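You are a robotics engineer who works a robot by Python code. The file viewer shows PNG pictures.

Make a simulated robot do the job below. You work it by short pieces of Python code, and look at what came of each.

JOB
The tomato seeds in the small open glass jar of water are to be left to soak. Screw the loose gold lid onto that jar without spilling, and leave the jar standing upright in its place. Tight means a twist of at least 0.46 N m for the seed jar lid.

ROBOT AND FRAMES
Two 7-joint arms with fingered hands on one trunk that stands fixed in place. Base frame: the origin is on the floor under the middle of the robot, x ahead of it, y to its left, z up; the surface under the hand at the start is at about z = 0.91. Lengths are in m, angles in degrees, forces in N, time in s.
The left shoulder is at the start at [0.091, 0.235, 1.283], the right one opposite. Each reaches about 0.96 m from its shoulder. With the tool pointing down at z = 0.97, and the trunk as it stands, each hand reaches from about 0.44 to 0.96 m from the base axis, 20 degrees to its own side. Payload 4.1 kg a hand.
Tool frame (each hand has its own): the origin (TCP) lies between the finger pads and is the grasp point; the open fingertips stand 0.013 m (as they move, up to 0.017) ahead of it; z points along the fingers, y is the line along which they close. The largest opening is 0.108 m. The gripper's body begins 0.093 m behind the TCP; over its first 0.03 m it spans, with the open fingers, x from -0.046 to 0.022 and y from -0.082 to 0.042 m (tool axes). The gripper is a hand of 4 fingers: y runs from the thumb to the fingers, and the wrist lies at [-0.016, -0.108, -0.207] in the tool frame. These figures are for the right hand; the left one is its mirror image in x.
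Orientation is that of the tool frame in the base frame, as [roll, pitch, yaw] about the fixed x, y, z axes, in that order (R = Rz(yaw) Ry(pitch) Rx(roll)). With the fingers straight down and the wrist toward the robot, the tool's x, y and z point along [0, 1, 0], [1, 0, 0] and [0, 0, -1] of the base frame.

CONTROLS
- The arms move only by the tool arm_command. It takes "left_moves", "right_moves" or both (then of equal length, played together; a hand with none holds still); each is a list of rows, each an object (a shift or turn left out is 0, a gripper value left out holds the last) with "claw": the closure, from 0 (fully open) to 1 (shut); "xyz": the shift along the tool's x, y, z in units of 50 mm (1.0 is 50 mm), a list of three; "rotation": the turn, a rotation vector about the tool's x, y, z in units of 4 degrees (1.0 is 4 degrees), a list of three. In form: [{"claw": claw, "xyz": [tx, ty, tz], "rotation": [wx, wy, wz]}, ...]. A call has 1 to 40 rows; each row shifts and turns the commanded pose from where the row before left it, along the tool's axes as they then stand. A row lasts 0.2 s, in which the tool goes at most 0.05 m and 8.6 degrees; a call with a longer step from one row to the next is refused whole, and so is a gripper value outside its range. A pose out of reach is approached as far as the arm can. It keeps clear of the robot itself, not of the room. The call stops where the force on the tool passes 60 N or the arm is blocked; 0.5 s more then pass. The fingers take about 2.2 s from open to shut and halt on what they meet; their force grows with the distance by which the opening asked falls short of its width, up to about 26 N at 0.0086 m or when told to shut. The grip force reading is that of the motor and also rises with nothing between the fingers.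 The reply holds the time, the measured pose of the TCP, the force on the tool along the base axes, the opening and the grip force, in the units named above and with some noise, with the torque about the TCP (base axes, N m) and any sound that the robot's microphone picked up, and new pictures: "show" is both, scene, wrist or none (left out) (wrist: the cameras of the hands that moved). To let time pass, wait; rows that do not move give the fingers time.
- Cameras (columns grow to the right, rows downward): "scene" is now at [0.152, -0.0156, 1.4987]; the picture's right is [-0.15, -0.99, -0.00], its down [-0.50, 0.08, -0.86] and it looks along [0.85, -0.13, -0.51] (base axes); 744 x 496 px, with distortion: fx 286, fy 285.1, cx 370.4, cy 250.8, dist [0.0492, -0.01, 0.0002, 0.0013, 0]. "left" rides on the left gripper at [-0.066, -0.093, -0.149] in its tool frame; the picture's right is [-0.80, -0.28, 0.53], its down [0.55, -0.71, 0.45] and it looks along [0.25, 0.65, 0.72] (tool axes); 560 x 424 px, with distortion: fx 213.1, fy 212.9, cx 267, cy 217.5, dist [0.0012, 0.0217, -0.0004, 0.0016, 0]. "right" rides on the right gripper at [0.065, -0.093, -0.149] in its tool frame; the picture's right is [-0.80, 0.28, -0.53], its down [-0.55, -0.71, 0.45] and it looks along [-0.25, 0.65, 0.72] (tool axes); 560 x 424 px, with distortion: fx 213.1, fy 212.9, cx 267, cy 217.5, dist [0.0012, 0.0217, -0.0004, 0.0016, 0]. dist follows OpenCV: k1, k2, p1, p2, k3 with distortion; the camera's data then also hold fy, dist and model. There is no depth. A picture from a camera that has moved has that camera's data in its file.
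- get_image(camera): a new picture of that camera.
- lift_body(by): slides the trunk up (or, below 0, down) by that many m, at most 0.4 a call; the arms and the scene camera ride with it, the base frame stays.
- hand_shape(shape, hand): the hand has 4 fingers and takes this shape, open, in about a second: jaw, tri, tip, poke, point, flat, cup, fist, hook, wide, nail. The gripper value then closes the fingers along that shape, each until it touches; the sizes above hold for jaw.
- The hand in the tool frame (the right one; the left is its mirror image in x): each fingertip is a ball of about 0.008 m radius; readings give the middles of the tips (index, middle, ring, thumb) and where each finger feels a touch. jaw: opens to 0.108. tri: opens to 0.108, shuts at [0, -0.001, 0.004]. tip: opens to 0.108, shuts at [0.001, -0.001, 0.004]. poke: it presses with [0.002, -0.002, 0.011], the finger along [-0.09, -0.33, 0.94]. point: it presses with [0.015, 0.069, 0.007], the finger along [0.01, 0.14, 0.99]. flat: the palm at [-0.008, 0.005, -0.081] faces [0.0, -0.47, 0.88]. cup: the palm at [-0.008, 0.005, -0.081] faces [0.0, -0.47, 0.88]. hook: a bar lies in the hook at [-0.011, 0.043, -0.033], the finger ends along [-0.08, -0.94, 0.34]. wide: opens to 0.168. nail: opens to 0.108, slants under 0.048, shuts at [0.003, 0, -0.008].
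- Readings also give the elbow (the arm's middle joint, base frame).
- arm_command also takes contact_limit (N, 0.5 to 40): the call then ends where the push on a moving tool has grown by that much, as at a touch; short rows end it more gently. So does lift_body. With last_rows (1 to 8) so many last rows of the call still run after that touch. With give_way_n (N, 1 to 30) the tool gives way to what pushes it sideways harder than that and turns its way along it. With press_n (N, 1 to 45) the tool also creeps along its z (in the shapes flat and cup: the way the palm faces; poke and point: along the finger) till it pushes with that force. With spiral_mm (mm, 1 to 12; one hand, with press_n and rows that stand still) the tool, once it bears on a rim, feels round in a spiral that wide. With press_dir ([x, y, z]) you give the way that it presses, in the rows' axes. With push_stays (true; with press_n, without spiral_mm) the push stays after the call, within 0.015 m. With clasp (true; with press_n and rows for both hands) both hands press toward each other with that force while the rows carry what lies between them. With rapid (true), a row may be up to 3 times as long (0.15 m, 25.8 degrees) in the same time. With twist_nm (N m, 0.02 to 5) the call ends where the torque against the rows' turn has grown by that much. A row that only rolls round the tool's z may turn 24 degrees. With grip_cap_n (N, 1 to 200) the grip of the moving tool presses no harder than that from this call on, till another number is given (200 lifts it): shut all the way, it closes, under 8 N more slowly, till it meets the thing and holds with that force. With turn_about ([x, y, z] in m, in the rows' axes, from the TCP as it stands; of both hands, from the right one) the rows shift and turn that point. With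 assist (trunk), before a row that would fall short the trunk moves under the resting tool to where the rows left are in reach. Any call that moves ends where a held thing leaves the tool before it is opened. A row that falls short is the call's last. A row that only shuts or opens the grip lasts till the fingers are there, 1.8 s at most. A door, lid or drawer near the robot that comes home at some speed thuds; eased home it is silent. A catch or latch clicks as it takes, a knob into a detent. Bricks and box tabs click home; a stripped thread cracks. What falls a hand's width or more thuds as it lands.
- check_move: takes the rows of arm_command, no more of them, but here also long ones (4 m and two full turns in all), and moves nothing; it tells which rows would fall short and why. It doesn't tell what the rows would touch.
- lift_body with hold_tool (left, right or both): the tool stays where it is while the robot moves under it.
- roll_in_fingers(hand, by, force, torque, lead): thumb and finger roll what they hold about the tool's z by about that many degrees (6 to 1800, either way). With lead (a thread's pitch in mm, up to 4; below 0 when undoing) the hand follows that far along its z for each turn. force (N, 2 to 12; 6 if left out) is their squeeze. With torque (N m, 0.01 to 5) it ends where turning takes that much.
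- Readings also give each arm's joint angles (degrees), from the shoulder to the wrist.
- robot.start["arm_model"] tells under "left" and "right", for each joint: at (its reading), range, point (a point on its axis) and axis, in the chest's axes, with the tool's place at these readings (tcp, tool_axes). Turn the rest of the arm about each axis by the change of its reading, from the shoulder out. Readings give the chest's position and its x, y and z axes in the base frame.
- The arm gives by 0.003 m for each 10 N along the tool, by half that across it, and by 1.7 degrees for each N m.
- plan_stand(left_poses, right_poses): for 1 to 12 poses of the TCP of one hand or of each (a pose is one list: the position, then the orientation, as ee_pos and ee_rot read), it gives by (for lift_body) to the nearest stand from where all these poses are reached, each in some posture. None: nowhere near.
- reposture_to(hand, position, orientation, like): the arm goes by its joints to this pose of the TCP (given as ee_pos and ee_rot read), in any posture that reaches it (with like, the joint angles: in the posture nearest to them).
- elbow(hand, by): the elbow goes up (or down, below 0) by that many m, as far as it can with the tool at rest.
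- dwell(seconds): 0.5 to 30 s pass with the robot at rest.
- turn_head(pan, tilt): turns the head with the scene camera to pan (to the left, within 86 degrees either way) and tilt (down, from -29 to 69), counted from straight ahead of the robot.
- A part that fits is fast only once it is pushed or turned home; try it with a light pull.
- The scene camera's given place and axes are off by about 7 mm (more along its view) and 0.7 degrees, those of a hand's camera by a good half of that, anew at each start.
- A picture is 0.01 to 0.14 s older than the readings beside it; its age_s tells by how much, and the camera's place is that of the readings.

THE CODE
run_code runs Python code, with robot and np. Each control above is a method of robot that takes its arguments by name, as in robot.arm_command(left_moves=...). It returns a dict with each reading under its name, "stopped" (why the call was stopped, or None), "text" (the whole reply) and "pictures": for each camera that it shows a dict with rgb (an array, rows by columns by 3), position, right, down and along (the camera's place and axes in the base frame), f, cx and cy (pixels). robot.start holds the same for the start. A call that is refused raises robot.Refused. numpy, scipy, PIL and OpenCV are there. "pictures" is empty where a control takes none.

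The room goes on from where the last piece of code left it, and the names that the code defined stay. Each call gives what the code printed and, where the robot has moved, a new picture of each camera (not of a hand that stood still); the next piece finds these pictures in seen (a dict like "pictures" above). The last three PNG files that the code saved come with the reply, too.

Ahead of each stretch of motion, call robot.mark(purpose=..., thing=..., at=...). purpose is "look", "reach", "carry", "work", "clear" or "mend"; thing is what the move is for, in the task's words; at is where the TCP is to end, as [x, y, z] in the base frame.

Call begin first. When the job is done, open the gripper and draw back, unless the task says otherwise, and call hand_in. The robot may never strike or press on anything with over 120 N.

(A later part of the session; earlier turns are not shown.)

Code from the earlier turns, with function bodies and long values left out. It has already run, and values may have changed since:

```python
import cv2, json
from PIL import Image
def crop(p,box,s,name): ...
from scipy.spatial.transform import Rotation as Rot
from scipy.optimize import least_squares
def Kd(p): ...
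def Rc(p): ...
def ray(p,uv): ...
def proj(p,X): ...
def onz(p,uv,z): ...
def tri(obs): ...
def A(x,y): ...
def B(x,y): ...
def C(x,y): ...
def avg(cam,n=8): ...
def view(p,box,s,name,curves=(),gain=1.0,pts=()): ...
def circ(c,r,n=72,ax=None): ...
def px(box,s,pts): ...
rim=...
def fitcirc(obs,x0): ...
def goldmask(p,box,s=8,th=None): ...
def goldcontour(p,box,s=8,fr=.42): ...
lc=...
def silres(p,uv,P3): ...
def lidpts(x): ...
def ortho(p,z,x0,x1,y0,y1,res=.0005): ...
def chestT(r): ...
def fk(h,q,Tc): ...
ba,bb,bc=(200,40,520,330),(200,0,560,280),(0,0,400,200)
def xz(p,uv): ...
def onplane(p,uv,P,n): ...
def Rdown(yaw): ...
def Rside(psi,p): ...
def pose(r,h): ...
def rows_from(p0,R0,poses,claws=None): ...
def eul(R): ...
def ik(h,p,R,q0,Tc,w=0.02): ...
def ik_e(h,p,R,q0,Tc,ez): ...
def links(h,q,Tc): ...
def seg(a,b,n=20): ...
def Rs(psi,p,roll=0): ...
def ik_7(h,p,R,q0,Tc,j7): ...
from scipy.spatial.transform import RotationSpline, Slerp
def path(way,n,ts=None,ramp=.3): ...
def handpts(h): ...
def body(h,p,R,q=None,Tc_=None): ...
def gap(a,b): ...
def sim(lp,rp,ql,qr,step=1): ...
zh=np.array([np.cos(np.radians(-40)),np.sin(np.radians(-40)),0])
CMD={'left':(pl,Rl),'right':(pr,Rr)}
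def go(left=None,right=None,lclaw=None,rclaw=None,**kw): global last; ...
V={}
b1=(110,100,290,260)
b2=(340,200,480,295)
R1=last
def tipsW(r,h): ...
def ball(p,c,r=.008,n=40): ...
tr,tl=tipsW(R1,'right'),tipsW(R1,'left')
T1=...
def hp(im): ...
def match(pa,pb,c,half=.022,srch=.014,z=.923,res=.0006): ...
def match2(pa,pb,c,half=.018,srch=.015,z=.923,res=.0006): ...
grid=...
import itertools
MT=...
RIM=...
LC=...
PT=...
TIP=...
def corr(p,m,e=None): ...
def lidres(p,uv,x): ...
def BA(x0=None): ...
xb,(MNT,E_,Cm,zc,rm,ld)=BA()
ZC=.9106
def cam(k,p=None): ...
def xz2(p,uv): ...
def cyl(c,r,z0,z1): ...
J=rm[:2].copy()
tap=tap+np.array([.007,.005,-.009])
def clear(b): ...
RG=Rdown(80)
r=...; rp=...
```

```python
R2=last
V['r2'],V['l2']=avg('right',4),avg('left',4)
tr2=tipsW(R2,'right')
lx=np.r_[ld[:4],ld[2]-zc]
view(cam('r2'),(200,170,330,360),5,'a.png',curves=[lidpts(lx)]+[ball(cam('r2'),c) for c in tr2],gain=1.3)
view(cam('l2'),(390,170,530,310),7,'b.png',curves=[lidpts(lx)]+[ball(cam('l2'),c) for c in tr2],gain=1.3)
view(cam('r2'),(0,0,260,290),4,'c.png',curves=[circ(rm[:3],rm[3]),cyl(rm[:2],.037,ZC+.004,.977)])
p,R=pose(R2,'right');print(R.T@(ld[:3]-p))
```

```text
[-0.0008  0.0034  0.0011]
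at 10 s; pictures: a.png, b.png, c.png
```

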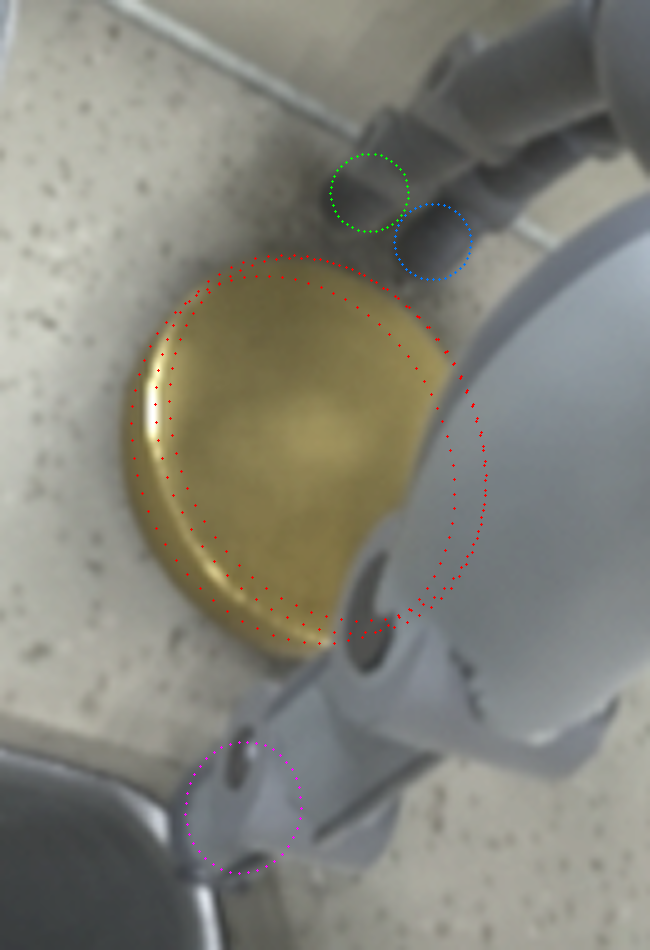

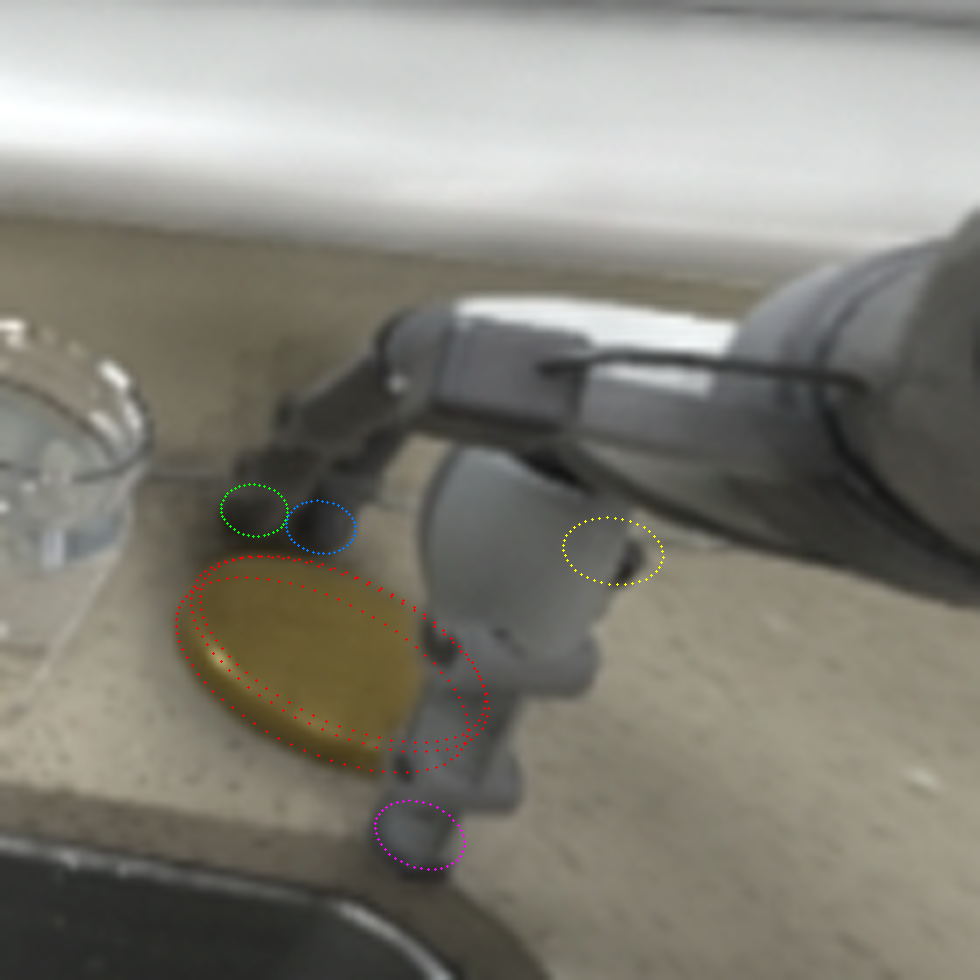

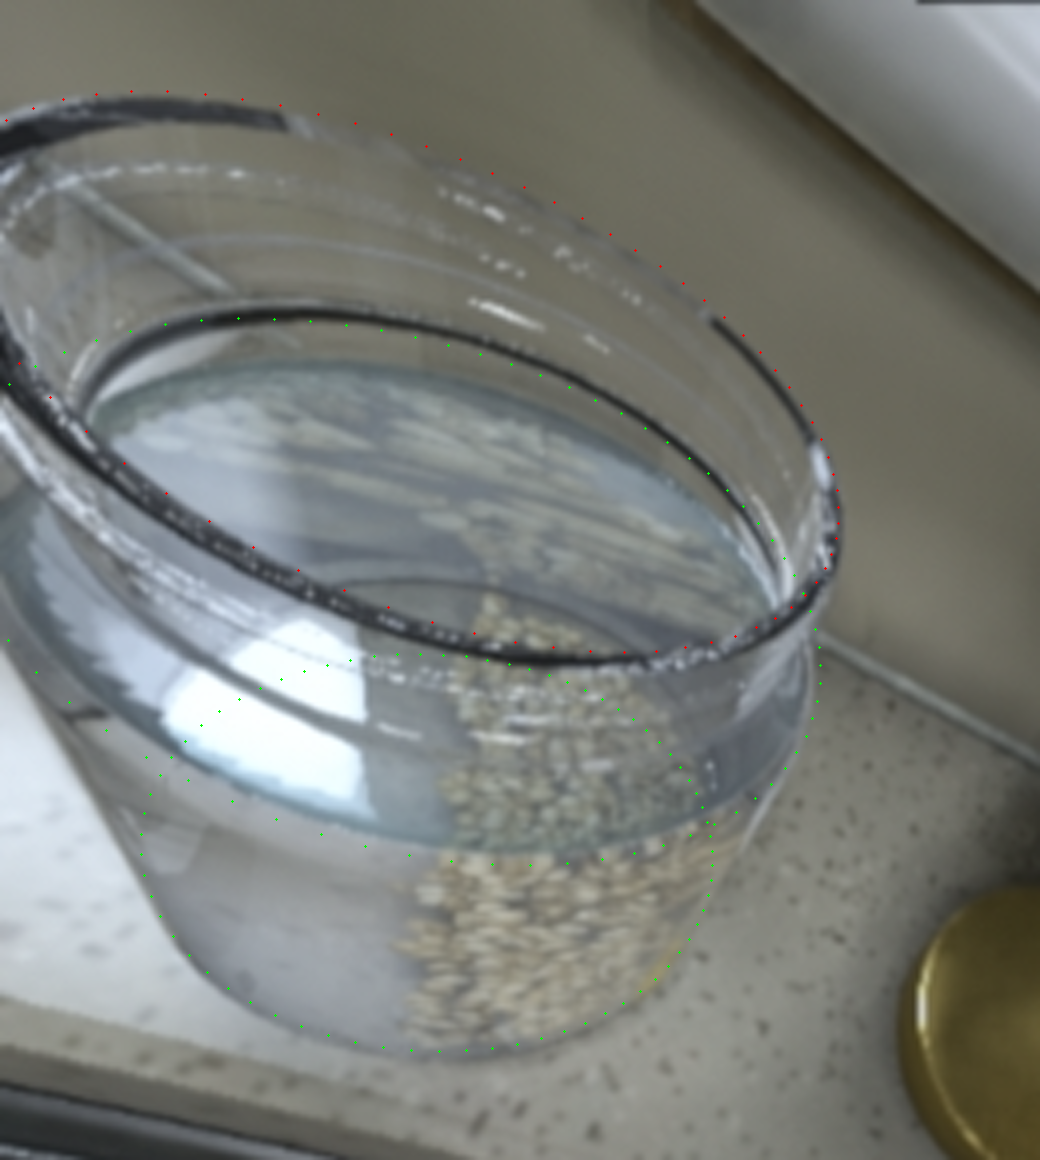

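```python
CMD['right']=(np.array([.868,-.149,.9225]),RG)
t=(np.array([.868,-.149,.924]),RG)
r=go(right=[t,t,t],rclaw=[.16,1,1],grip_cap_n=16)
```

```text
t: 11.3
left_ee_pos: [0.6527, 0.1466, 1.1114]
left_ee_rot: [170.3, 36.5, 111.8]
left_contact_force: [0.0, -0.2, 1.5]
left_mean force: [-0.03, 0.11, 0.02]
left_moment: [-0.03, -0.02, 0.01]
left_opening: 0.1078
left_finger_force: 0.0
left_shape: jaw
left_fingertips: [[-0.0092, 0.0611, 0.0037], [0.0099, 0.0608, 0.0043], [0.028, 0.0618, 0.0], [0.0075, -0.0605, 0.0019]]
left_joint angles: [42.6, 48.3, -41.8, 130.2, 19.9, -84.5, 106.9]
left_elbow: [0.3315, 0.4807, 1.098]
right_ee_pos: [0.8659, -0.1484, 0.9238]
right_ee_rot: [179.9, 0.1, 80.2]
right_contact_force: [0.5, -0.7, 0.9]
right_mean force: [-0.07, 0.08, 0.46]
right_moment: [-0.04, 0.01, -0.01]
right_opening: 0.0643
right_finger_force: 15.2
right_shape: tri
right_fingertips: [[0.0084, 0.0415, 0.0042], [-0.0098, 0.0421, 0.0037], [-0.0269, -0.0054, -0.0692], [-0.0045, -0.0384, 0.0032]]
right_touch: [[0.009, 0.036, 0.0035], [-0.0079, 0.0372, 0.0032], -, [-0.0037, -0.0329, 0.0031]]
right_joint angles: [69.1, 24.5, -46.8, 38.2, -139.9, 58.3, -142.8]
right_elbow: [0.4568, -0.2953, 1.1755]
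right joints allow a turn about the tool's z of: [30.0, -20.0]
trunk travel left (down, up): [-0.773, 0.167]
chest position: [0.0064, 0.001, 1.2665]
chest axes: [[1.0, 0.0, -0.0048], [0.0, 1.0, -0.0005], [0.0048, 0.0005, 1.0]]
head pan, tilt: [-8.6, 30.4]
at 11 s; pictures: scene, right
```

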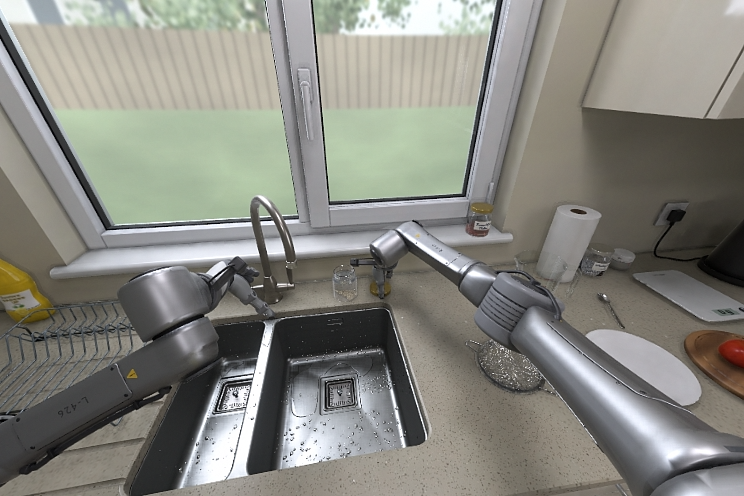

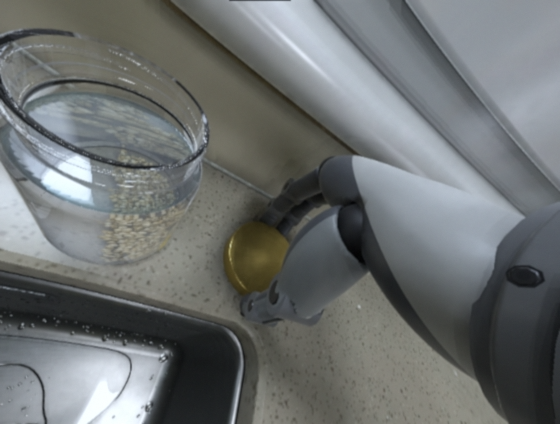

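```python
R3=last;Tc=chestT(R3);ZC=.9103
V['r3']=avg('right',4)
def circ3(P):
    P=np.array(P)[:,:2];A_=np.c_[2*P,np.ones(len(P))];s=np.linalg.lstsq(A_,(P**2).sum(1),rcond=None)[0];return s[:2],np.sqrt(s[2]+s[:2]@s[:2])
print(R3['right_touch'])
print(circ3([[0.009,0.036,0],[-0.0079,0.0372,0],[-0.0037,-0.0329,0]]),circ3(np.array(R3['right_fingertips'])[[0,1,3]]))
ql0=np.array(R3['left_joint angles']);qr0=np.array(R3['right_joint angles'])
W=np.array([.70,-.235]);ZG=.952
RJ=Rside(-40,23);RW=Rside(-62,23)
preL=np.r_[J,ZG+.022]-zh*.085
sl2=Slerp([0,1],Rot.from_matrix([CMD['left'][1],RJ]))
lp1=path([CMD['left'],(np.array([.70,.098,1.035]),sl2(.65).as_matrix()),(preL,RJ)],16)
waitR=(np.array([.70,-.26,1.075]),Rdown(100))
rp1=path([CMD['right'],(np.array([.853,-.150,.937]),RG),(np.array([.80,-.175,.985]),Rdown(84)),waitR],16)
lp2=path([(preL,RJ),(np.r_[J,ZG],RJ)],5)
lp3=path([(np.r_[J,ZG],RJ),(np.r_[J+[-.015,-.012],ZG+.015],RJ),(np.r_[(J+W)/2,ZG+.022],Rside(-51,23)),(np.r_[W,ZG+.005],RW)],8)
for up in (0.0,.1):
    q,e=ik_e('left',*CMD['left'],ql0,Tc,R3['left_elbow'][2]+up);print('up',up,q.round())
    ql,qr=sim(lp1,rp1,q,qr0,3);ql,qr=sim(lp2,[waitR]*5,ql,qr,4);print(links('left',ql,Tc)['el']);ql,qr=sim(lp3,[waitR]*8,ql,qr,3);print(links('left',ql,Tc)['el'])
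```

```text
[[0.009, 0.036, 0.0035], [-0.0079, 0.0372, 0.0032], None, [-0.0037, -0.0329, 0.0031]]
(array([-0.0019,  0.0024]), np.float64(0.03533182975167535)) (array([-0.002 ,  0.0022]), np.float64(0.04066524072696308))
up 0.0 [ 43.  47. -42. 129.  20. -84. 106.]
0 L [0.052 0.207 0.122] [ 42  47 -42 129  19 -84 107] R [0.134 0.01  0.003] [  69   24  -46   37 -139   58 -144] gap 0.205 0.0
3 L [0.054 0.189 0.076] [ 37  42 -43 125   8 -80 114] R [0.128 0.019 0.035] [  66   32  -48   55 -139   66 -138] gap 0.186 0.0
6 L [0.065 0.162 0.023] [ 32  33 -44 116  -6 -73 123] R [0.162 0.046 0.073] [  64   41  -47   70 -134   71 -139] gap 0.187 0.0
9 L [ 0.06   0.127 -0.006] [ 32  25 -45 104 -17 -65 132] R [0.212 0.09  0.107] [  61   50  -44   80 -127   72 -144] gap 0.188 0.0
12 L [ 0.05   0.089 -0.012] [ 35  17 -45  88 -24 -58 140] R [0.266 0.125 0.138] [  59   57  -42   87 -120   72 -150] gap 0.203 0.0
15 L [ 0.045  0.075 -0.009] [ 37  14 -45  80 -28 -54 145] R [0.293 0.143 0.152] [  58   60  -40   90 -116   71 -154] gap 0.217 0.0
0 L [ 0.042  0.069 -0.006] [ 38  13 -45  77 -28 -53 146] R [0.293 0.143 0.152] [  58   60  -40   90 -116   71 -154] gap 0.212 0.0
4 L [0.053 0.046 0.002] [ 47   5 -46  54 -32 -44 156] R [0.293 0.143 0.152] [  58   60  -40   90 -116   71 -154] gap 0.176 0.0
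[0.3733 0.2094 1.0182]
0 L [0.061 0.044 0.012] [ 47   5 -46  57 -31 -47 153] R [0.293 0.143 0.152] [  58   60  -40   90 -116   71 -154] gap 0.17 0.0
3 L [0.152 0.081 0.01 ] [ 44   3 -51  68 -28 -49 146] R [0.293 0.143 0.152] [  58   60  -40   90 -116   71 -154] gap 0.107 0.0
6 L [ 0.235  0.149 -0.003] [ 42  -2 -57  70 -29 -46 145] R [0.293 0.143 0.152] [  58   60  -40   90 -116   71 -154] gap 0.09 0.0
7 L [ 0.245  0.158 -0.004] [ 41  -3 -57  70 -30 -46 145] R [0.293 0.143 0.152] [  58   60  -40   90 -116   71 -154] gap 0.087 0.0
[0.3305 0.1668 0.9844]
up 0.1 [ 56.  60. -61. 130.  22. -75. 124.]
0 L [0.052 0.207 0.174] [ 55  60 -61 130  21 -75 124] R [0.134 0.01  0.003] [  69   24  -46   37 -139   58 -144] gap 0.205 0.0
3 L [0.054 0.189 0.143] [ 49  55 -61 126  10 -74 133] R [0.128 0.019 0.035] [  66   32  -48   55 -139   66 -138] gap 0.186 0.0
6 L [0.065 0.162 0.101] [ 44  46 -62 117  -4 -72 142] R [0.162 0.046 0.073] [  64   41  -47   70 -134   71 -139] gap 0.187 0.0
9 L [0.06  0.127 0.066] [ 42  37 -62 105 -13 -68 150] R [0.212 0.09  0.107] [  61   50  -44   80 -127   72 -144] gap 0.188 0.0
12 L [0.05  0.089 0.037] [ 44  28 -62  90 -19 -62 158] R [0.266 0.125 0.138] [  59   57  -42   87 -120   72 -150] gap 0.203 0.0
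15 L [0.045 0.075 0.024] [ 46  24 -62  82 -21 -59 161] R [0.293 0.143 0.152] [  58   60  -40   90 -116   71 -154] gap 0.217 0.0
0 L [0.042 0.069 0.021] [ 46  22 -62  79 -21 -58 162] R [0.293 0.143 0.152] [  58   60  -40   90 -116   71 -154] gap 0.212 0.0
4 L [0.053 0.046 0.002] [ 53  12 -64  56 -23 -48 168] R [0.293 0.143 0.152] [  58   60  -40   90 -116   71 -154] gap 0.176 0.0
[0.4013 0.2409 1.0512]
0 L [0.061 0.044 0.012] [ 53  12 -64  60 -22 -52 166] R [0.293 0.143 0.152] [  58   60  -40   90 -116   71 -154] gap 0.17 0.0
3 L [0.152 0.081 0.024] [ 52  10 -67  70 -21 -53 161] R [0.293 0.143 0.152] [  58   60  -40   90 -116   71 -154] gap 0.107 0.0
6 L [0.235 0.149 0.008] [ 51   5 -71  71 -23 -51 161] R [0.293 0.143 0.152] [  58   60  -40   90 -116   71 -154] gap 0.09 0.0
7 L [0.245 0.158 0.007] [ 51   4 -72  71 -24 -51 161] R [0.293 0.143 0.152] [  58   60  -40   90 -116   71 -154] gap 0.087 0.0
[0.3783 0.1957 1.0257]
at 11 s; pictures: none, as the robot has not moved
```

```python
robot.mark(purpose='reach',thing='small open glass jar',at=[*J,ZG])
r=robot.elbow(hand='left',by=.095);print(r['left_joint angles'],r['left_elbow'],r['left_ee_pos'],r['stopped'])
print(robot.check_move(left_moves=rows_from(*CMD['left'],lp1),right_moves=rows_from(*CMD['right'],rp1))['text'])
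if r['left_elbow'][2]>1.17:
    robot.mark(purpose='carry',thing='loose gold lid',at=waitR[0].tolist())
    r=go(lp1,rp1)
```

```text
[54.6, 60.6, -59.4, 131.2, 22.0, -75.9, 122.8] [0.3385, 0.5169, 1.1922] [0.6529, 0.1467, 1.1116] None
every row is in reach
left fingertips at the last pose, as now bent (base frame): [[0.84, 0.063, 0.983], [0.835, 0.068, 0.965], [0.827, 0.075, 0.95], [0.755, -0.025, 0.968]]
right fingertips at the last pose, as now bent (base frame): [[0.737, -0.243, 1.07], [0.74, -0.261, 1.07], [0.698, -0.287, 1.145], [0.661, -0.269, 1.071]]
t: 16.9
left_ee_pos: [0.7954, 0.0208, 0.9769]
left_ee_rot: [179.0, 67.1, 138.9]
left_contact_force: [0.1, 0.5, 0.6]
left_moment: [-0.03, -0.02, -0.01]
left_opening: 0.1078
left_finger_force: 0.1
left_shape: jaw
left_fingertips: [[-0.0092, 0.0611, 0.0037], [0.01, 0.0622, 0.0034], [0.028, 0.0618, 0.0], [0.0075, -0.0605, 0.0019]]
left_joint angles: [39.0, 18.0, -50.2, 82.1, -25.6, -56.2, 149.8]
left_elbow: [0.3382, 0.3019, 0.9882]
right_ee_pos: [0.6981, -0.26, 1.0745]
right_ee_rot: [-179.9, -0.1, 100.1]
right_contact_force: [0.0, 0.9, 0.1]
right_moment: [-0.01, 0.03, -0.02]
right_opening: 0.063
right_finger_force: 16.0
right_shape: tri
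right_fingertips: [[0.0098, 0.0413, 0.0038], [-0.008, 0.0412, 0.0039], [-0.0284, -0.005, -0.0709], [-0.0045, -0.0384, 0.0032]]
right_touch: [[0.0089, 0.0358, 0.0037], [-0.0091, 0.0363, 0.0033], -, [-0.0039, -0.0332, 0.003]]
right_joint angles: [58.1, 60.9, -40.2, 91.1, -116.0, 71.7, -152.5]
right_elbow: [0.3475, -0.5139, 1.2219]
left joints allow a turn about the tool's z of: [50.0, -120.0]
right joints allow a turn about the tool's z of: [330.0, -10.0]
trunk travel left (down, up): [-0.773, 0.167]
chest position: [0.0055, -0.0021, 1.2658]
chest axes: [[1.0, 0.0, -0.0046], [0.0, 1.0, 0.001], [0.0046, -0.001, 1.0]]
head pan, tilt: [-8.6, 30.4]
at 17 s; pictures: scene, right, left
```

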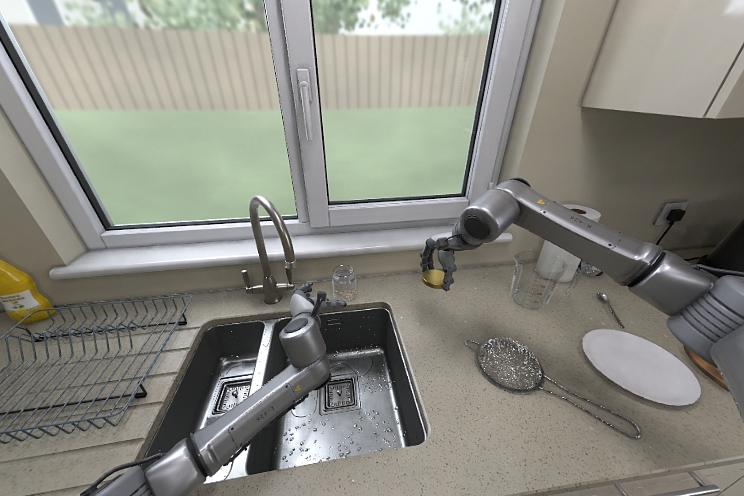

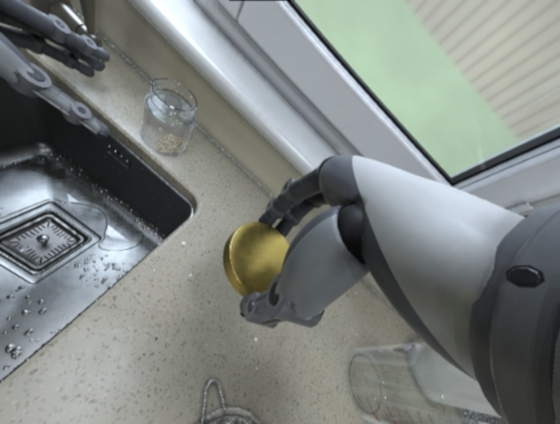

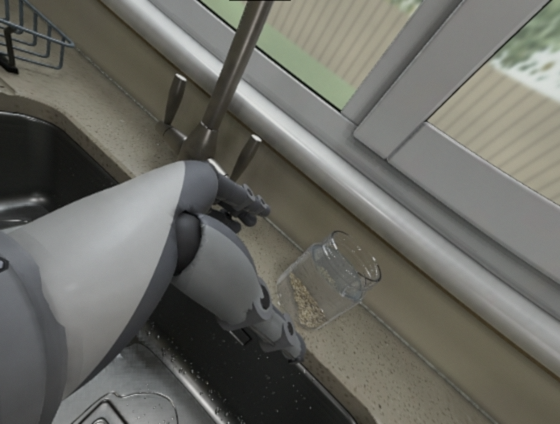

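```python
R4=last;Tc=chestT(R4)
V['s4'],V['l4'],V['r4']=avg('scene',4),avg('left',6),avg('right',6)
ql0=np.array(R4['left_joint angles']);qr0=np.array(R4['right_joint angles'])
L=links('left',ql0,Tc);print({k:v.round(3) for k,v in L.items() if k!='R'})
ax=(L['w5']-L['e5']);ln=np.linalg.norm(ax);ax/=ln
view(cam('s4'),(60,260,380,496),4,'a.png',curves=[seg(L['e5'],L['w5'])]+[circ(L['e5']+ax*t,.04,ax=ax) for t in (.05,.12,.2,.28)])
Lr=links('right',qr0,Tc);axr=(Lr['w5']-Lr['e5']);axr/=np.linalg.norm(axr)
view(cam('s4'),(400,150,744,400),4,'b.png',curves=[seg(Lr['e5'],Lr['w5'])]+[circ(Lr['e5']+axr*t,.04,ax=axr) for t in (0,.05,.12,.2,.28)])
for dz in (0,.08,.15):
    T2=Tc.copy();T2[2,3]+=dz
    for P,a in (([*J,ZG],(-40,23)),([*J,ZG],(-40,30)),([.70,-.235,ZG],(-62,23)),([.70,-.235,ZG],(-62,30))):
        s=''
        for j7 in (150,165):
            q,e=ik_7('left',np.array(P),Rs(*a),ql0,T2,j7);LL=links('left',q,T2);s+=f" j7 {j7}: el {LL['el'].round(3)} e5z {LL['e5'][2]:.3f} j4 {q[3]:.0f} e{e:.0f}"
        print(dz,np.round(P,2),a,s)
```

```text
{'p': array([0.792, 0.02 , 0.98 ]), 'sh': array([0.084, 0.237, 1.271]), 'el': array([0.341, 0.303, 0.993]), 'e5': array([0.358, 0.314, 0.969]), 'w5': array([0.552, 0.047, 0.984]), 'w6': array([0.571, 0.065, 1.044]), 'w7': array([0.624, 0.064, 1.028]), 'a6': array([-0.294, -0.266, -0.918]), 'a7': array([-0.953,  0.014,  0.302]), 'a4': array([-0.592, -0.466, -0.658])}
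0 [ 0.86 -0.04  0.95] (-40, 23)  j7 150: el [0.36  0.19  1.007] e5z 0.980 j4 53 e0 j7 165: el [0.394 0.234 1.042] e5z 1.023 j4 55 e0
0 [ 0.86 -0.04  0.95] (-40, 30)  j7 150: el [0.394 0.222 1.042] e5z 1.021 j4 57 e0 j7 165: el [0.425 0.25  1.09 ] e5z 1.077 j4 60 e0
0 [ 0.7  -0.24  0.95] (-62, 23)  j7 150: el [0.342 0.175 0.992] e5z 0.967 j4 70 e0 j7 165: el [0.387 0.199 1.036] e5z 1.018 j4 71 e0
0 [ 0.7  -0.24  0.95] (-62, 30)  j7 150: el [0.381 0.187 1.031] e5z 1.011 j4 73 e0 j7 165: el [0.421 0.2   1.085] e5z 1.072 j4 75 e0
0.08 [ 0.86 -0.04  0.95] (-40, 23)  j7 150: el [0.327 0.1   1.086] e5z 1.057 j4 34 e7 j7 165: el [0.335 0.12  1.084] e5z 1.054 j4 32 e1
0.08 [ 0.86 -0.04  0.95] (-40, 30)  j7 150: el [0.353 0.15  1.09 ] e5z 1.061 j4 37 e0 j7 165: el [0.385 0.197 1.114] e5z 1.095 j4 41 e0
0.08 [ 0.7  -0.24  0.95] (-62, 23)  j7 150: el [0.276 0.122 1.038] e5z 1.008 j4 53 e0 j7 165: el [0.325 0.161 1.061] e5z 1.036 j4 55 e0
0.08 [ 0.7  -0.24  0.95] (-62, 30)  j7 150: el [0.329 0.156 1.066] e5z 1.041 j4 58 e0 j7 165: el [0.374 0.177 1.105] e5z 1.087 j4 60 e0
0.15 [ 0.86 -0.04  0.95] (-40, 23)  j7 150: el [0.342 0.12  1.161] e5z 1.132 j4 24 e31 j7 165: el [0.351 0.132 1.165] e5z 1.136 j4 21 e25
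0.15 [ 0.86 -0.04  0.95] (-40, 30)  j7 150: el [0.353 0.113 1.174] e5z 1.146 j4 20 e19 j7 165: el [0.362 0.122 1.18 ] e5z 1.152 j4 16 e12
0.15 [ 0.7  -0.24  0.95] (-62, 23)  j7 150: el [0.243 0.062 1.117] e5z 1.089 j4 38 e14 j7 165: el [0.26  0.086 1.114] e5z 1.085 j4 37 e9
0.15 [ 0.7  -0.24  0.95] (-62, 30)  j7 150: el [0.258 0.072 1.12 ] e5z 1.090 j4 37 e0 j7 165: el [0.31  0.126 1.13 ] e5z 1.106 j4 40 e0
at 17 s; pictures: a.png, b.png
```

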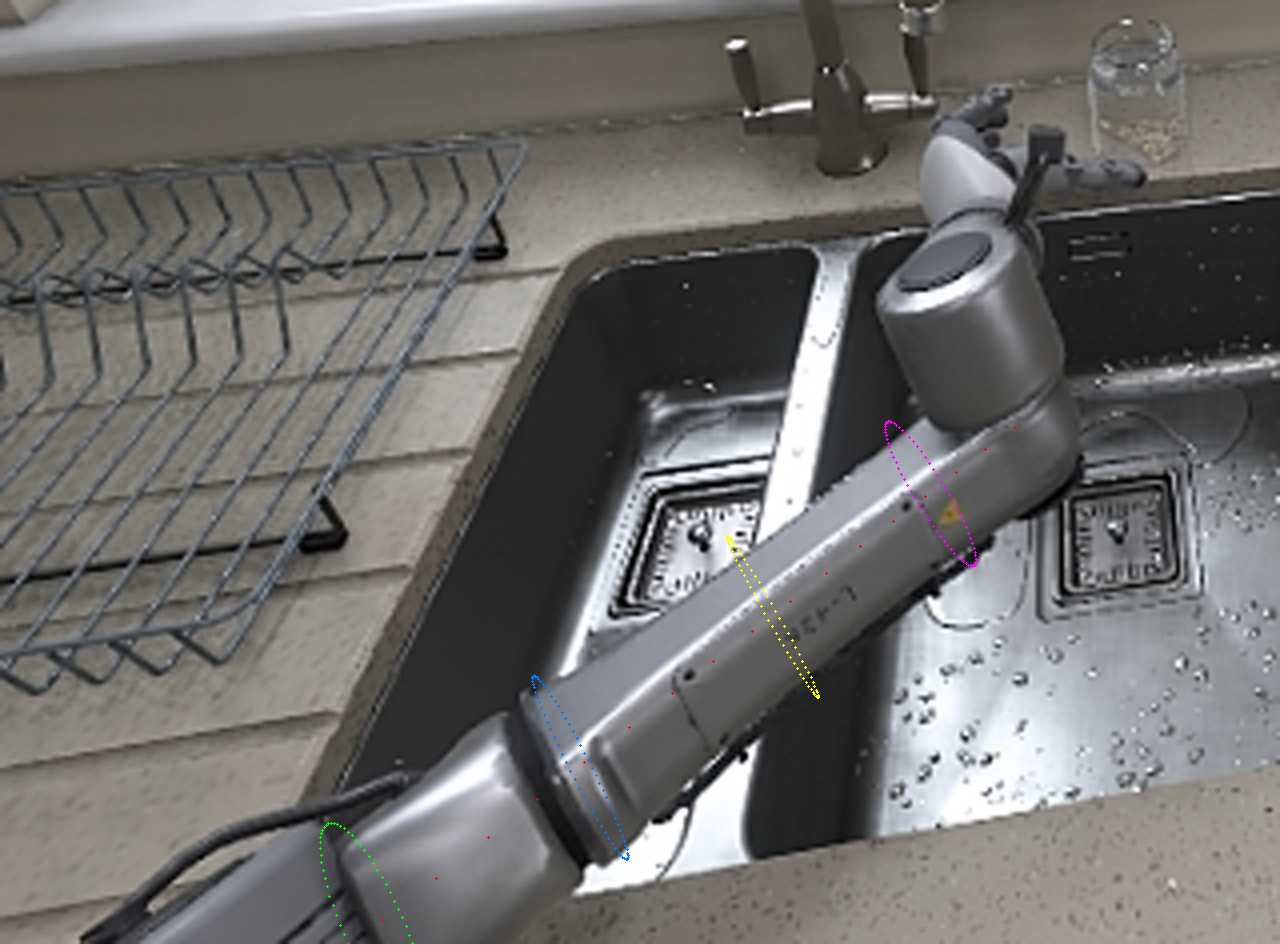

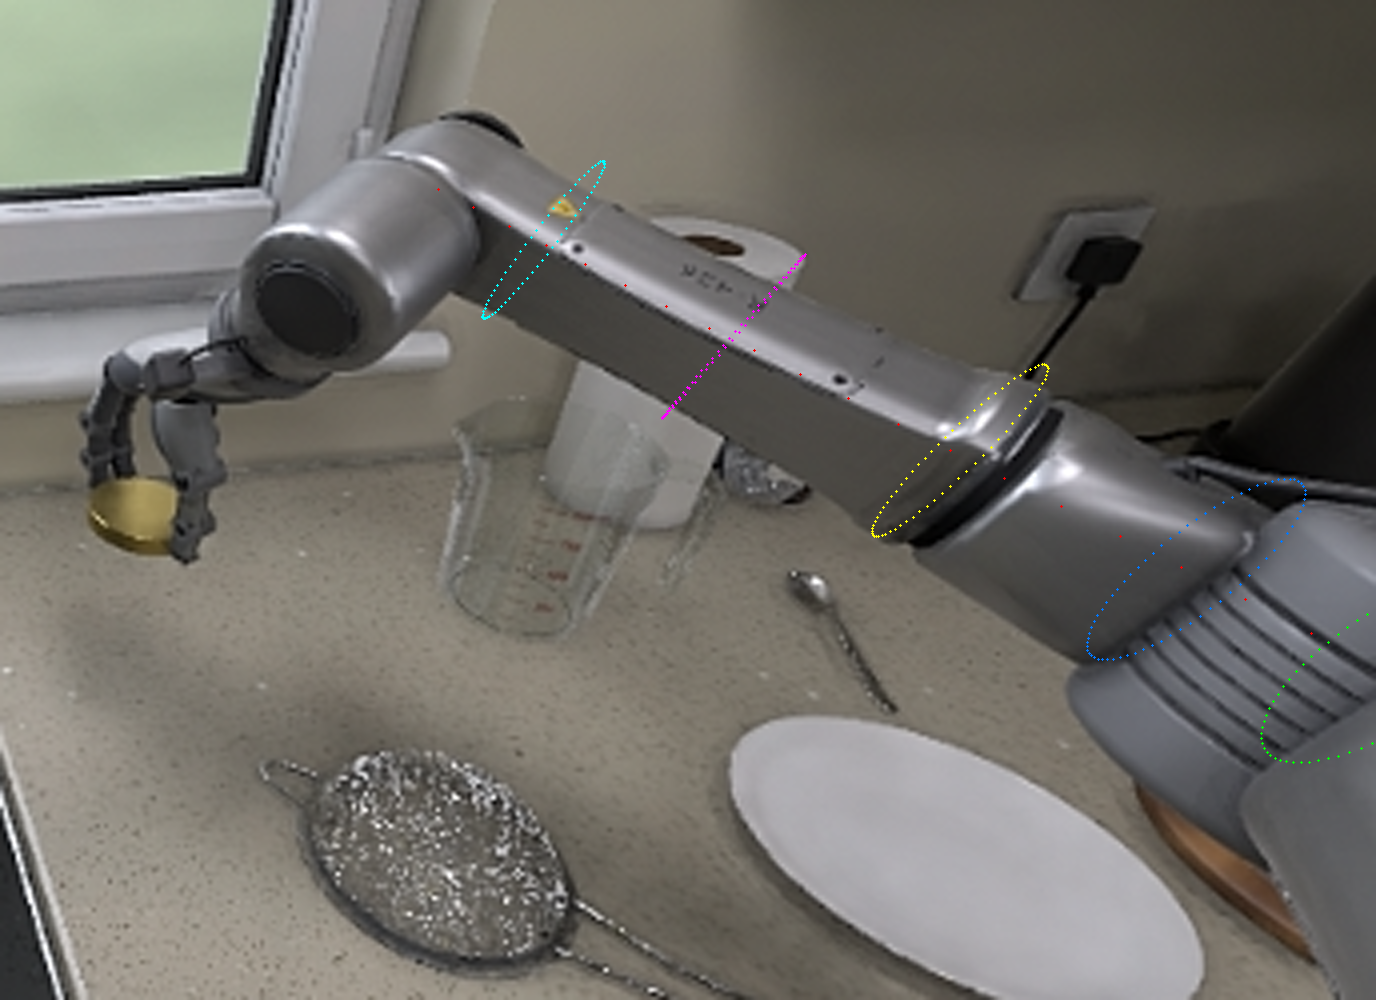

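```python
pL,RL=pose(R4,'left')
# left index knuckle and thumb base in three views
Image.fromarray(np.hstack([view(V['r4'],(0,0,130,150),6,None,gain=1.3),view(V['s4'],(275,272,350,347),12,None,gain=1.3)])).save('a.png')
def sph(p,c,r): return ball(p,c,r)
pr1,Rr1=pose(R1,'right');pr4,Rr4=pose(R4,'right')
view(cam('l1'),(450,170,560,330),7,'b.png',gain=1.3)
view(cam('r1'),(220,130,400,360),5,'c.png',gain=1.3)
```

```text
at 17 s; pictures: a.png, b.png, c.png
```

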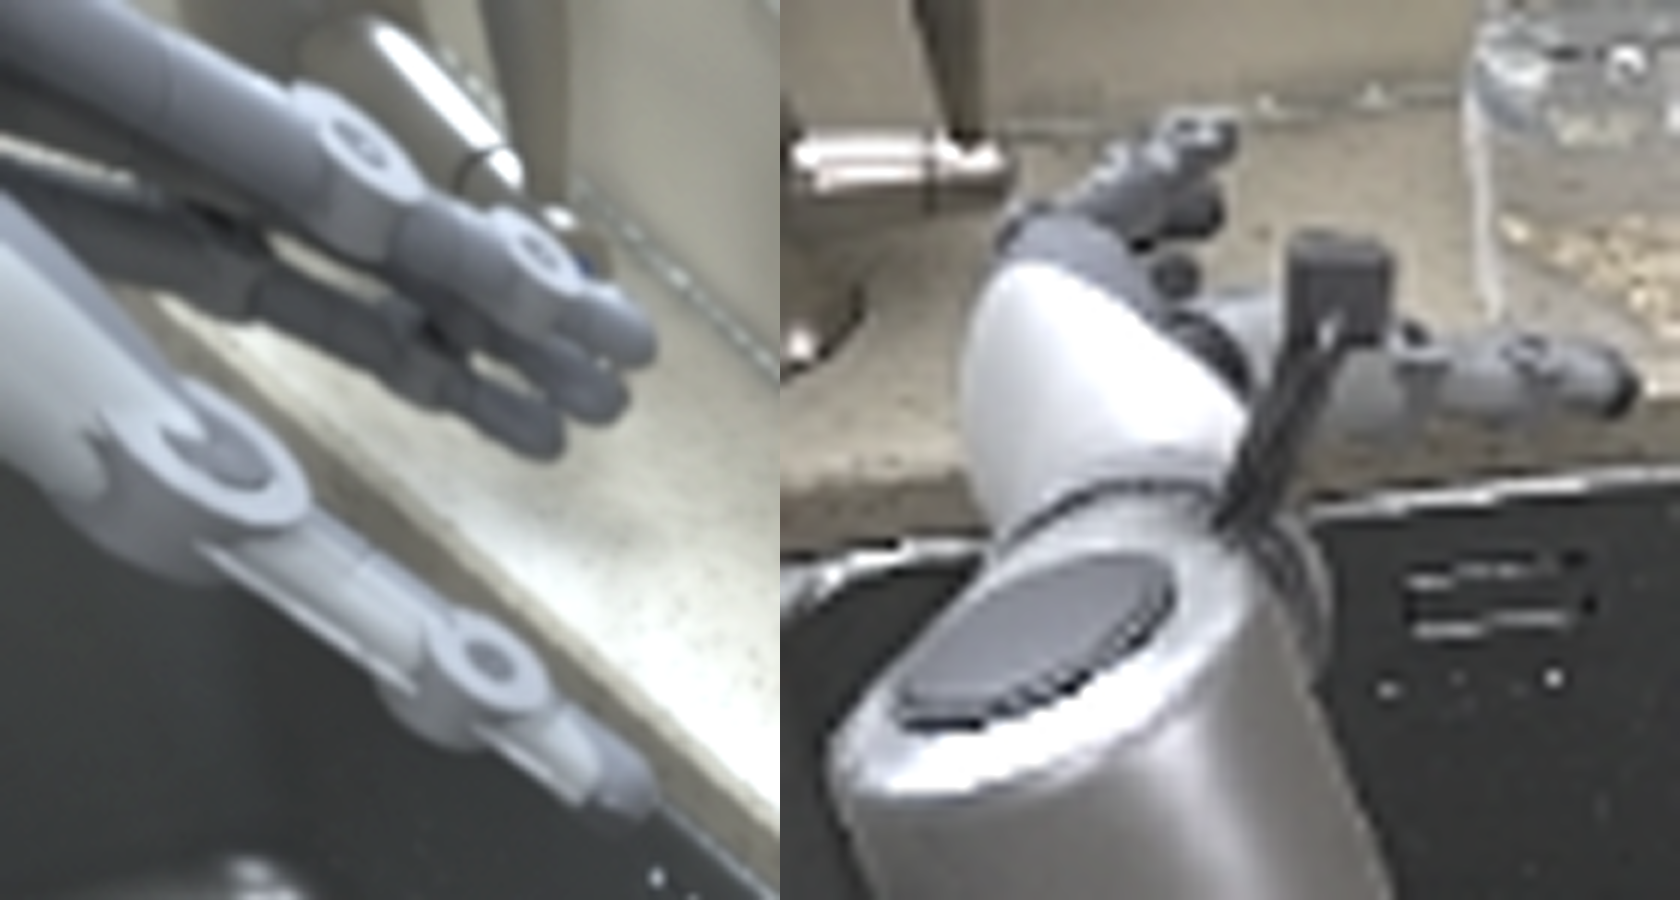

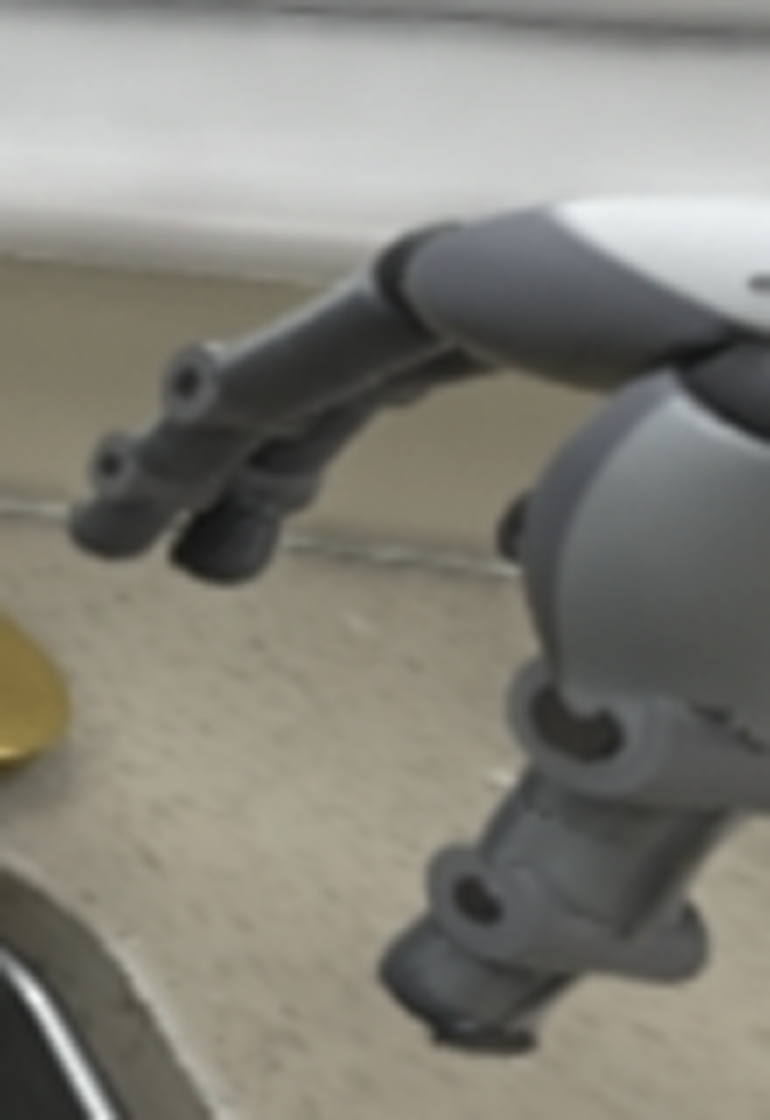

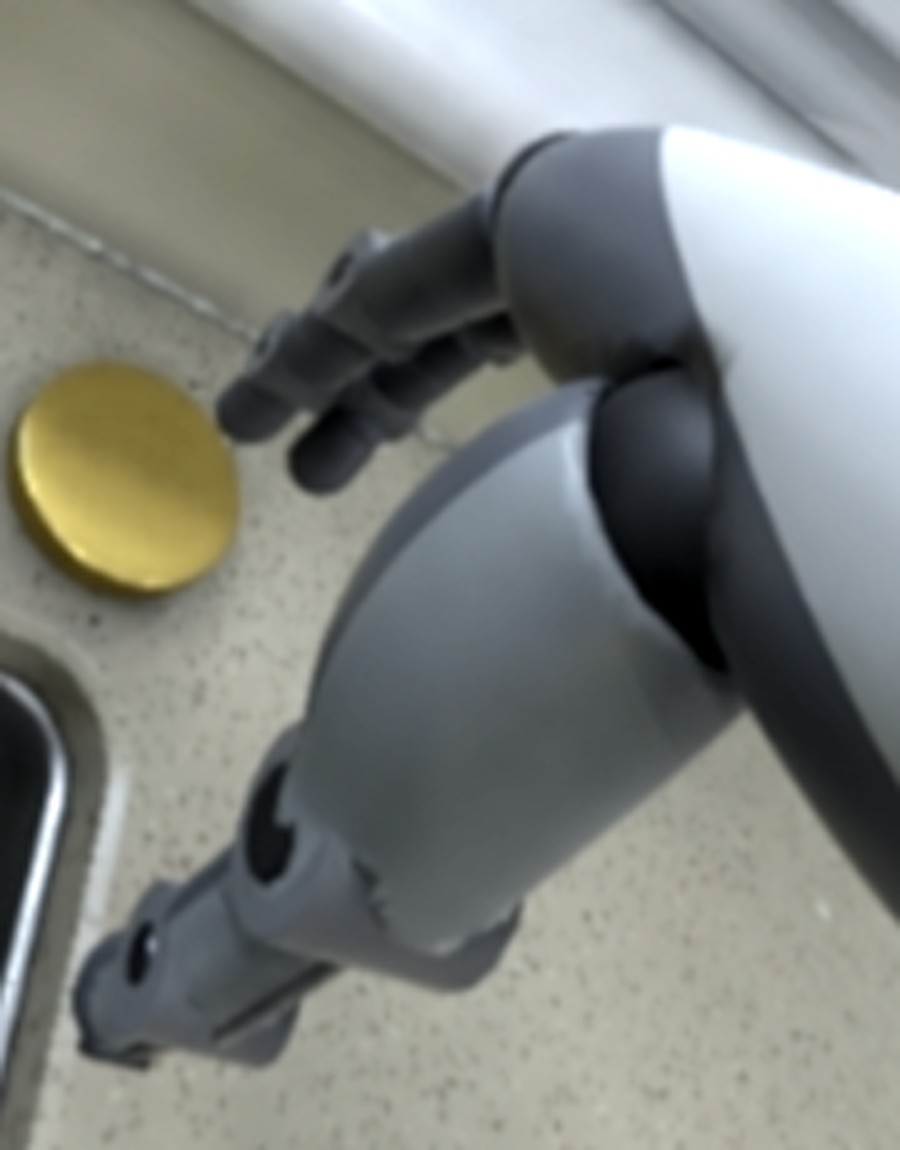

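```python
view(cam('l4'),(160,140,320,375),5,'a.png',gain=1.3)
def T_(X,p,R): return (R.T@(X-p)).round(4)
bb_=(450,170,560,330);bc_=(220,130,400,360)
for n,a,b in [('DIP',(112,465),(266,345)),('PIP',(187,382),(340,270)),('knuckle top',(455,224),(570,133)),('shell corner',(552,207),(665,128)),('thumb MCP',(575,722),(268,825)),('thumb IP',(478,900),(143,953)),('thumb base top',(675,372),(605,380))]:
    X,e=tri([(cam('l1'),px(bb_,7,[a])[0]),(cam('r1'),px(bc_,5,[b])[0])]);print(n,T_(X,pr1,Rr1),e)
```

```text
DIP [ 0.0181  0.0543 -0.0121] [array([0., 0.]), array([ 0. , -0.1])]
PIP [ 0.0203  0.0503 -0.0396] [array([-0. , -0.1]), array([-0. ,  0.1])]
knuckle top [ 0.0214  0.0249 -0.0954] [array([-0.4,  0.5]), array([ 0.9, -0.7])]
shell corner [ 0.0166  0.0198 -0.1041] [array([ 0.2, -0.1]), array([-0.3,  0.2])]
thumb MCP [ 0.0132 -0.0498 -0.055 ] [array([0.2, 0.1]), array([-0.1, -0.2])]
thumb IP [ 0.0051 -0.0555 -0.0186] [array([0.2, 0.1]), array([-0.1, -0.2])]
thumb base top [ 0.0176 -0.0195 -0.0998] [array([-0.1, -0.4]), array([-0.3,  0.9])]
at 17 s; pictures: a.png
```

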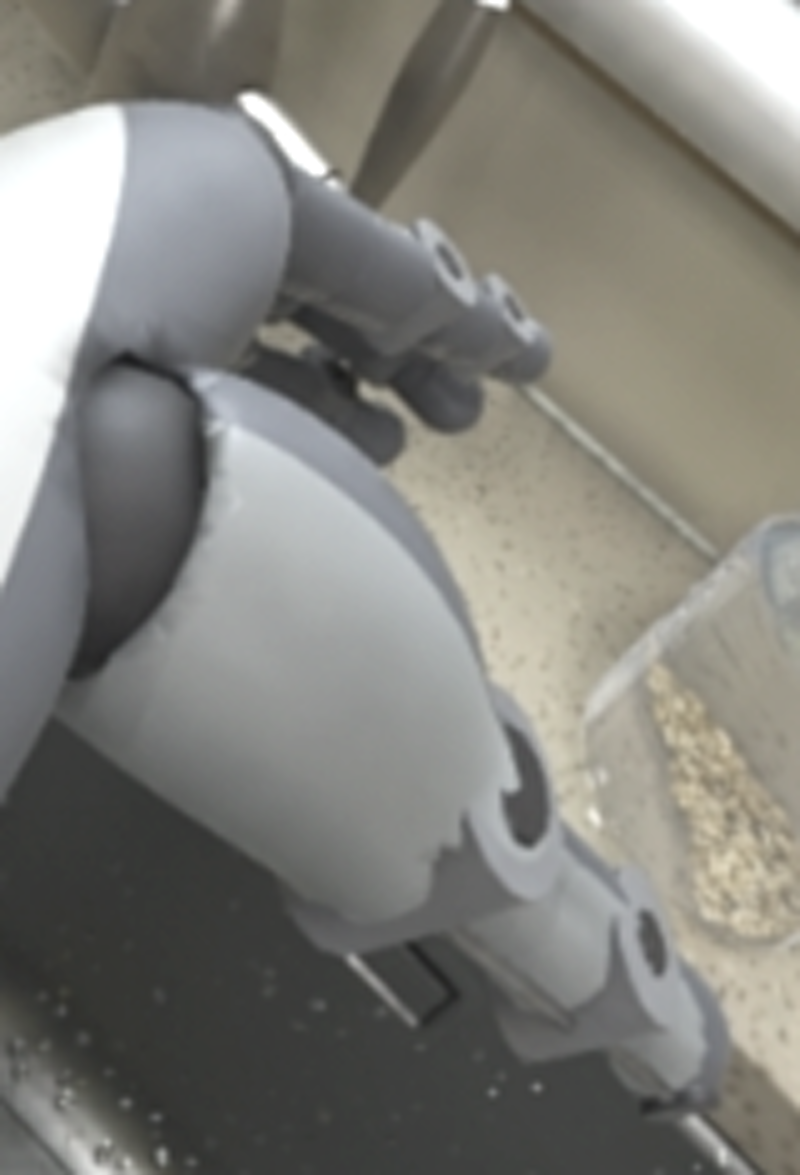

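```python
for dz in (.03,.045,.06):
    T2=Tc.copy();T2[2,3]+=dz
    for P,a in (([*preL],(-40,23)),([*J,.95],(-40,23)),([.77,-.13,.97],(-55,23)),([.67,-.235,.95],(-72,23))):
        q,e=ik_7('left',np.array(P),Rs(*a),ql0,T2,150);LL=links('left',q,T2);print(dz,np.round(P,2),a,q.round(),LL['e5'].round(3),LL['w5'].round(3))
robot.mark(purpose='reach',thing='small open glass jar',at=[*J,.95])
r=robot.lift_body(by=.045,hold_tool='both');last=r;print(r['text'])
```

```text
0.03 [0.8  0.02 0.97] (-40, 23) [ 36.  14. -47.  76. -30. -51. 150.] [0.339 0.295 0.98 ] [0.556 0.045 0.98 ]
0.03 [ 0.86 -0.04  0.95] (-40, 23) [ 43.  -5. -25.  45. -51. -33. 150.] [0.344 0.165 0.998] [ 0.621 -0.009  0.956]
0.03 [ 0.77 -0.13  0.97] (-55, 23) [ 42.   6. -54.  68. -29. -42. 150.] [0.362 0.231 0.995] [ 0.545 -0.042  0.976]
0.03 [ 0.67 -0.24  0.95] (-72, 23) [ 41.   5. -65.  72. -28. -36. 150.] [0.355 0.218 0.989] [ 0.48  -0.085  0.956]
0.045 [0.8  0.02 0.97] (-40, 23) [ 35.  12. -45.  73. -33. -48. 150.] [0.329 0.285 0.986] [0.556 0.045 0.98 ]
0.045 [ 0.86 -0.04  0.95] (-40, 23) [ 42. -10. -11.  41. -65. -26. 150.] [0.329 0.134 1.012] [ 0.621 -0.009  0.956]
0.045 [ 0.77 -0.13  0.97] (-55, 23) [ 40.   4. -52.  65. -32. -40. 150.] [0.35  0.223 1.002] [ 0.545 -0.042  0.976]
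0.045 [ 0.67 -0.24  0.95] (-72, 23) [ 40.   3. -63.  69. -31. -34. 150.] [0.343 0.212 0.995] [ 0.48  -0.085  0.956]
0.06 [0.8  0.02 0.97] (-40, 23) [ 33.  10. -43.  71. -36. -45. 150.] [0.318 0.274 0.992] [0.556 0.045 0.98 ]
0.06 [ 0.86 -0.04  0.95] (-40, 23) [ 43. -18.  15.  37. -90. -16. 151.] [0.314 0.085 1.038] [ 0.621 -0.007  0.958]
0.06 [ 0.77 -0.13  0.97] (-55, 23) [ 39.   2. -49.  62. -36. -37. 150.] [0.338 0.213 1.008] [ 0.545 -0.042  0.976]
0.06 [ 0.67 -0.24  0.95] (-72, 23) [ 38.   1. -61.  66. -34. -31. 150.] [0.33  0.205 1.001] [ 0.48  -0.085  0.956]
t: 18.3
left_ee_pos: [0.7949, 0.021, 0.9769]
left_ee_rot: [179.0, 67.1, 138.9]
left_contact_force: [0.0, -0.1, 0.6]
left_moment: [-0.02, -0.01, 0.0]
left_opening: 0.1078
left_finger_force: 0.2
left_shape: jaw
left_fingertips: [[-0.0092, 0.0611, 0.0037], [0.01, 0.0622, 0.0034], [0.028, 0.0618, 0.0], [0.0075, -0.0605, 0.0019]]
left_joint angles: [36.9, 16.5, -51.2, 75.7, -31.1, -51.1, 155.2]
left_elbow: [0.329, 0.3002, 1.0278]
right_ee_pos: [0.6985, -0.2598, 1.0741]
right_ee_rot: [-179.9, -0.1, 100.1]
right_contact_force: [-1.0, -0.3, 0.5]
right_moment: [-0.01, -0.01, -0.05]
right_opening: 0.0629
right_finger_force: 16.2
right_shape: tri
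right_fingertips: [[0.0087, 0.0411, 0.0038], [-0.009, 0.0408, 0.0023], [-0.0284, -0.005, -0.0709], [-0.0042, -0.0391, 0.0029]]
right_touch: [[0.0079, 0.0356, 0.0044], [-0.0087, 0.0367, 0.0032], -, [-0.0029, -0.0325, 0.0027]]
right_joint angles: [54.4, 59.5, -41.4, 90.8, -119.1, 67.9, -152.1]
right_elbow: [0.3435, -0.5158, 1.2446]
trunk travel left (down, up): [-0.818, 0.122]
chest position: [0.0051, -0.0015, 1.3123]
chest axes: [[1.0, 0.0, -0.0045], [0.0, 1.0, 0.0011], [0.0045, -0.0011, 1.0]]
head pan, tilt: [-8.6, 30.4]
at 18 s; pictures: scene
```

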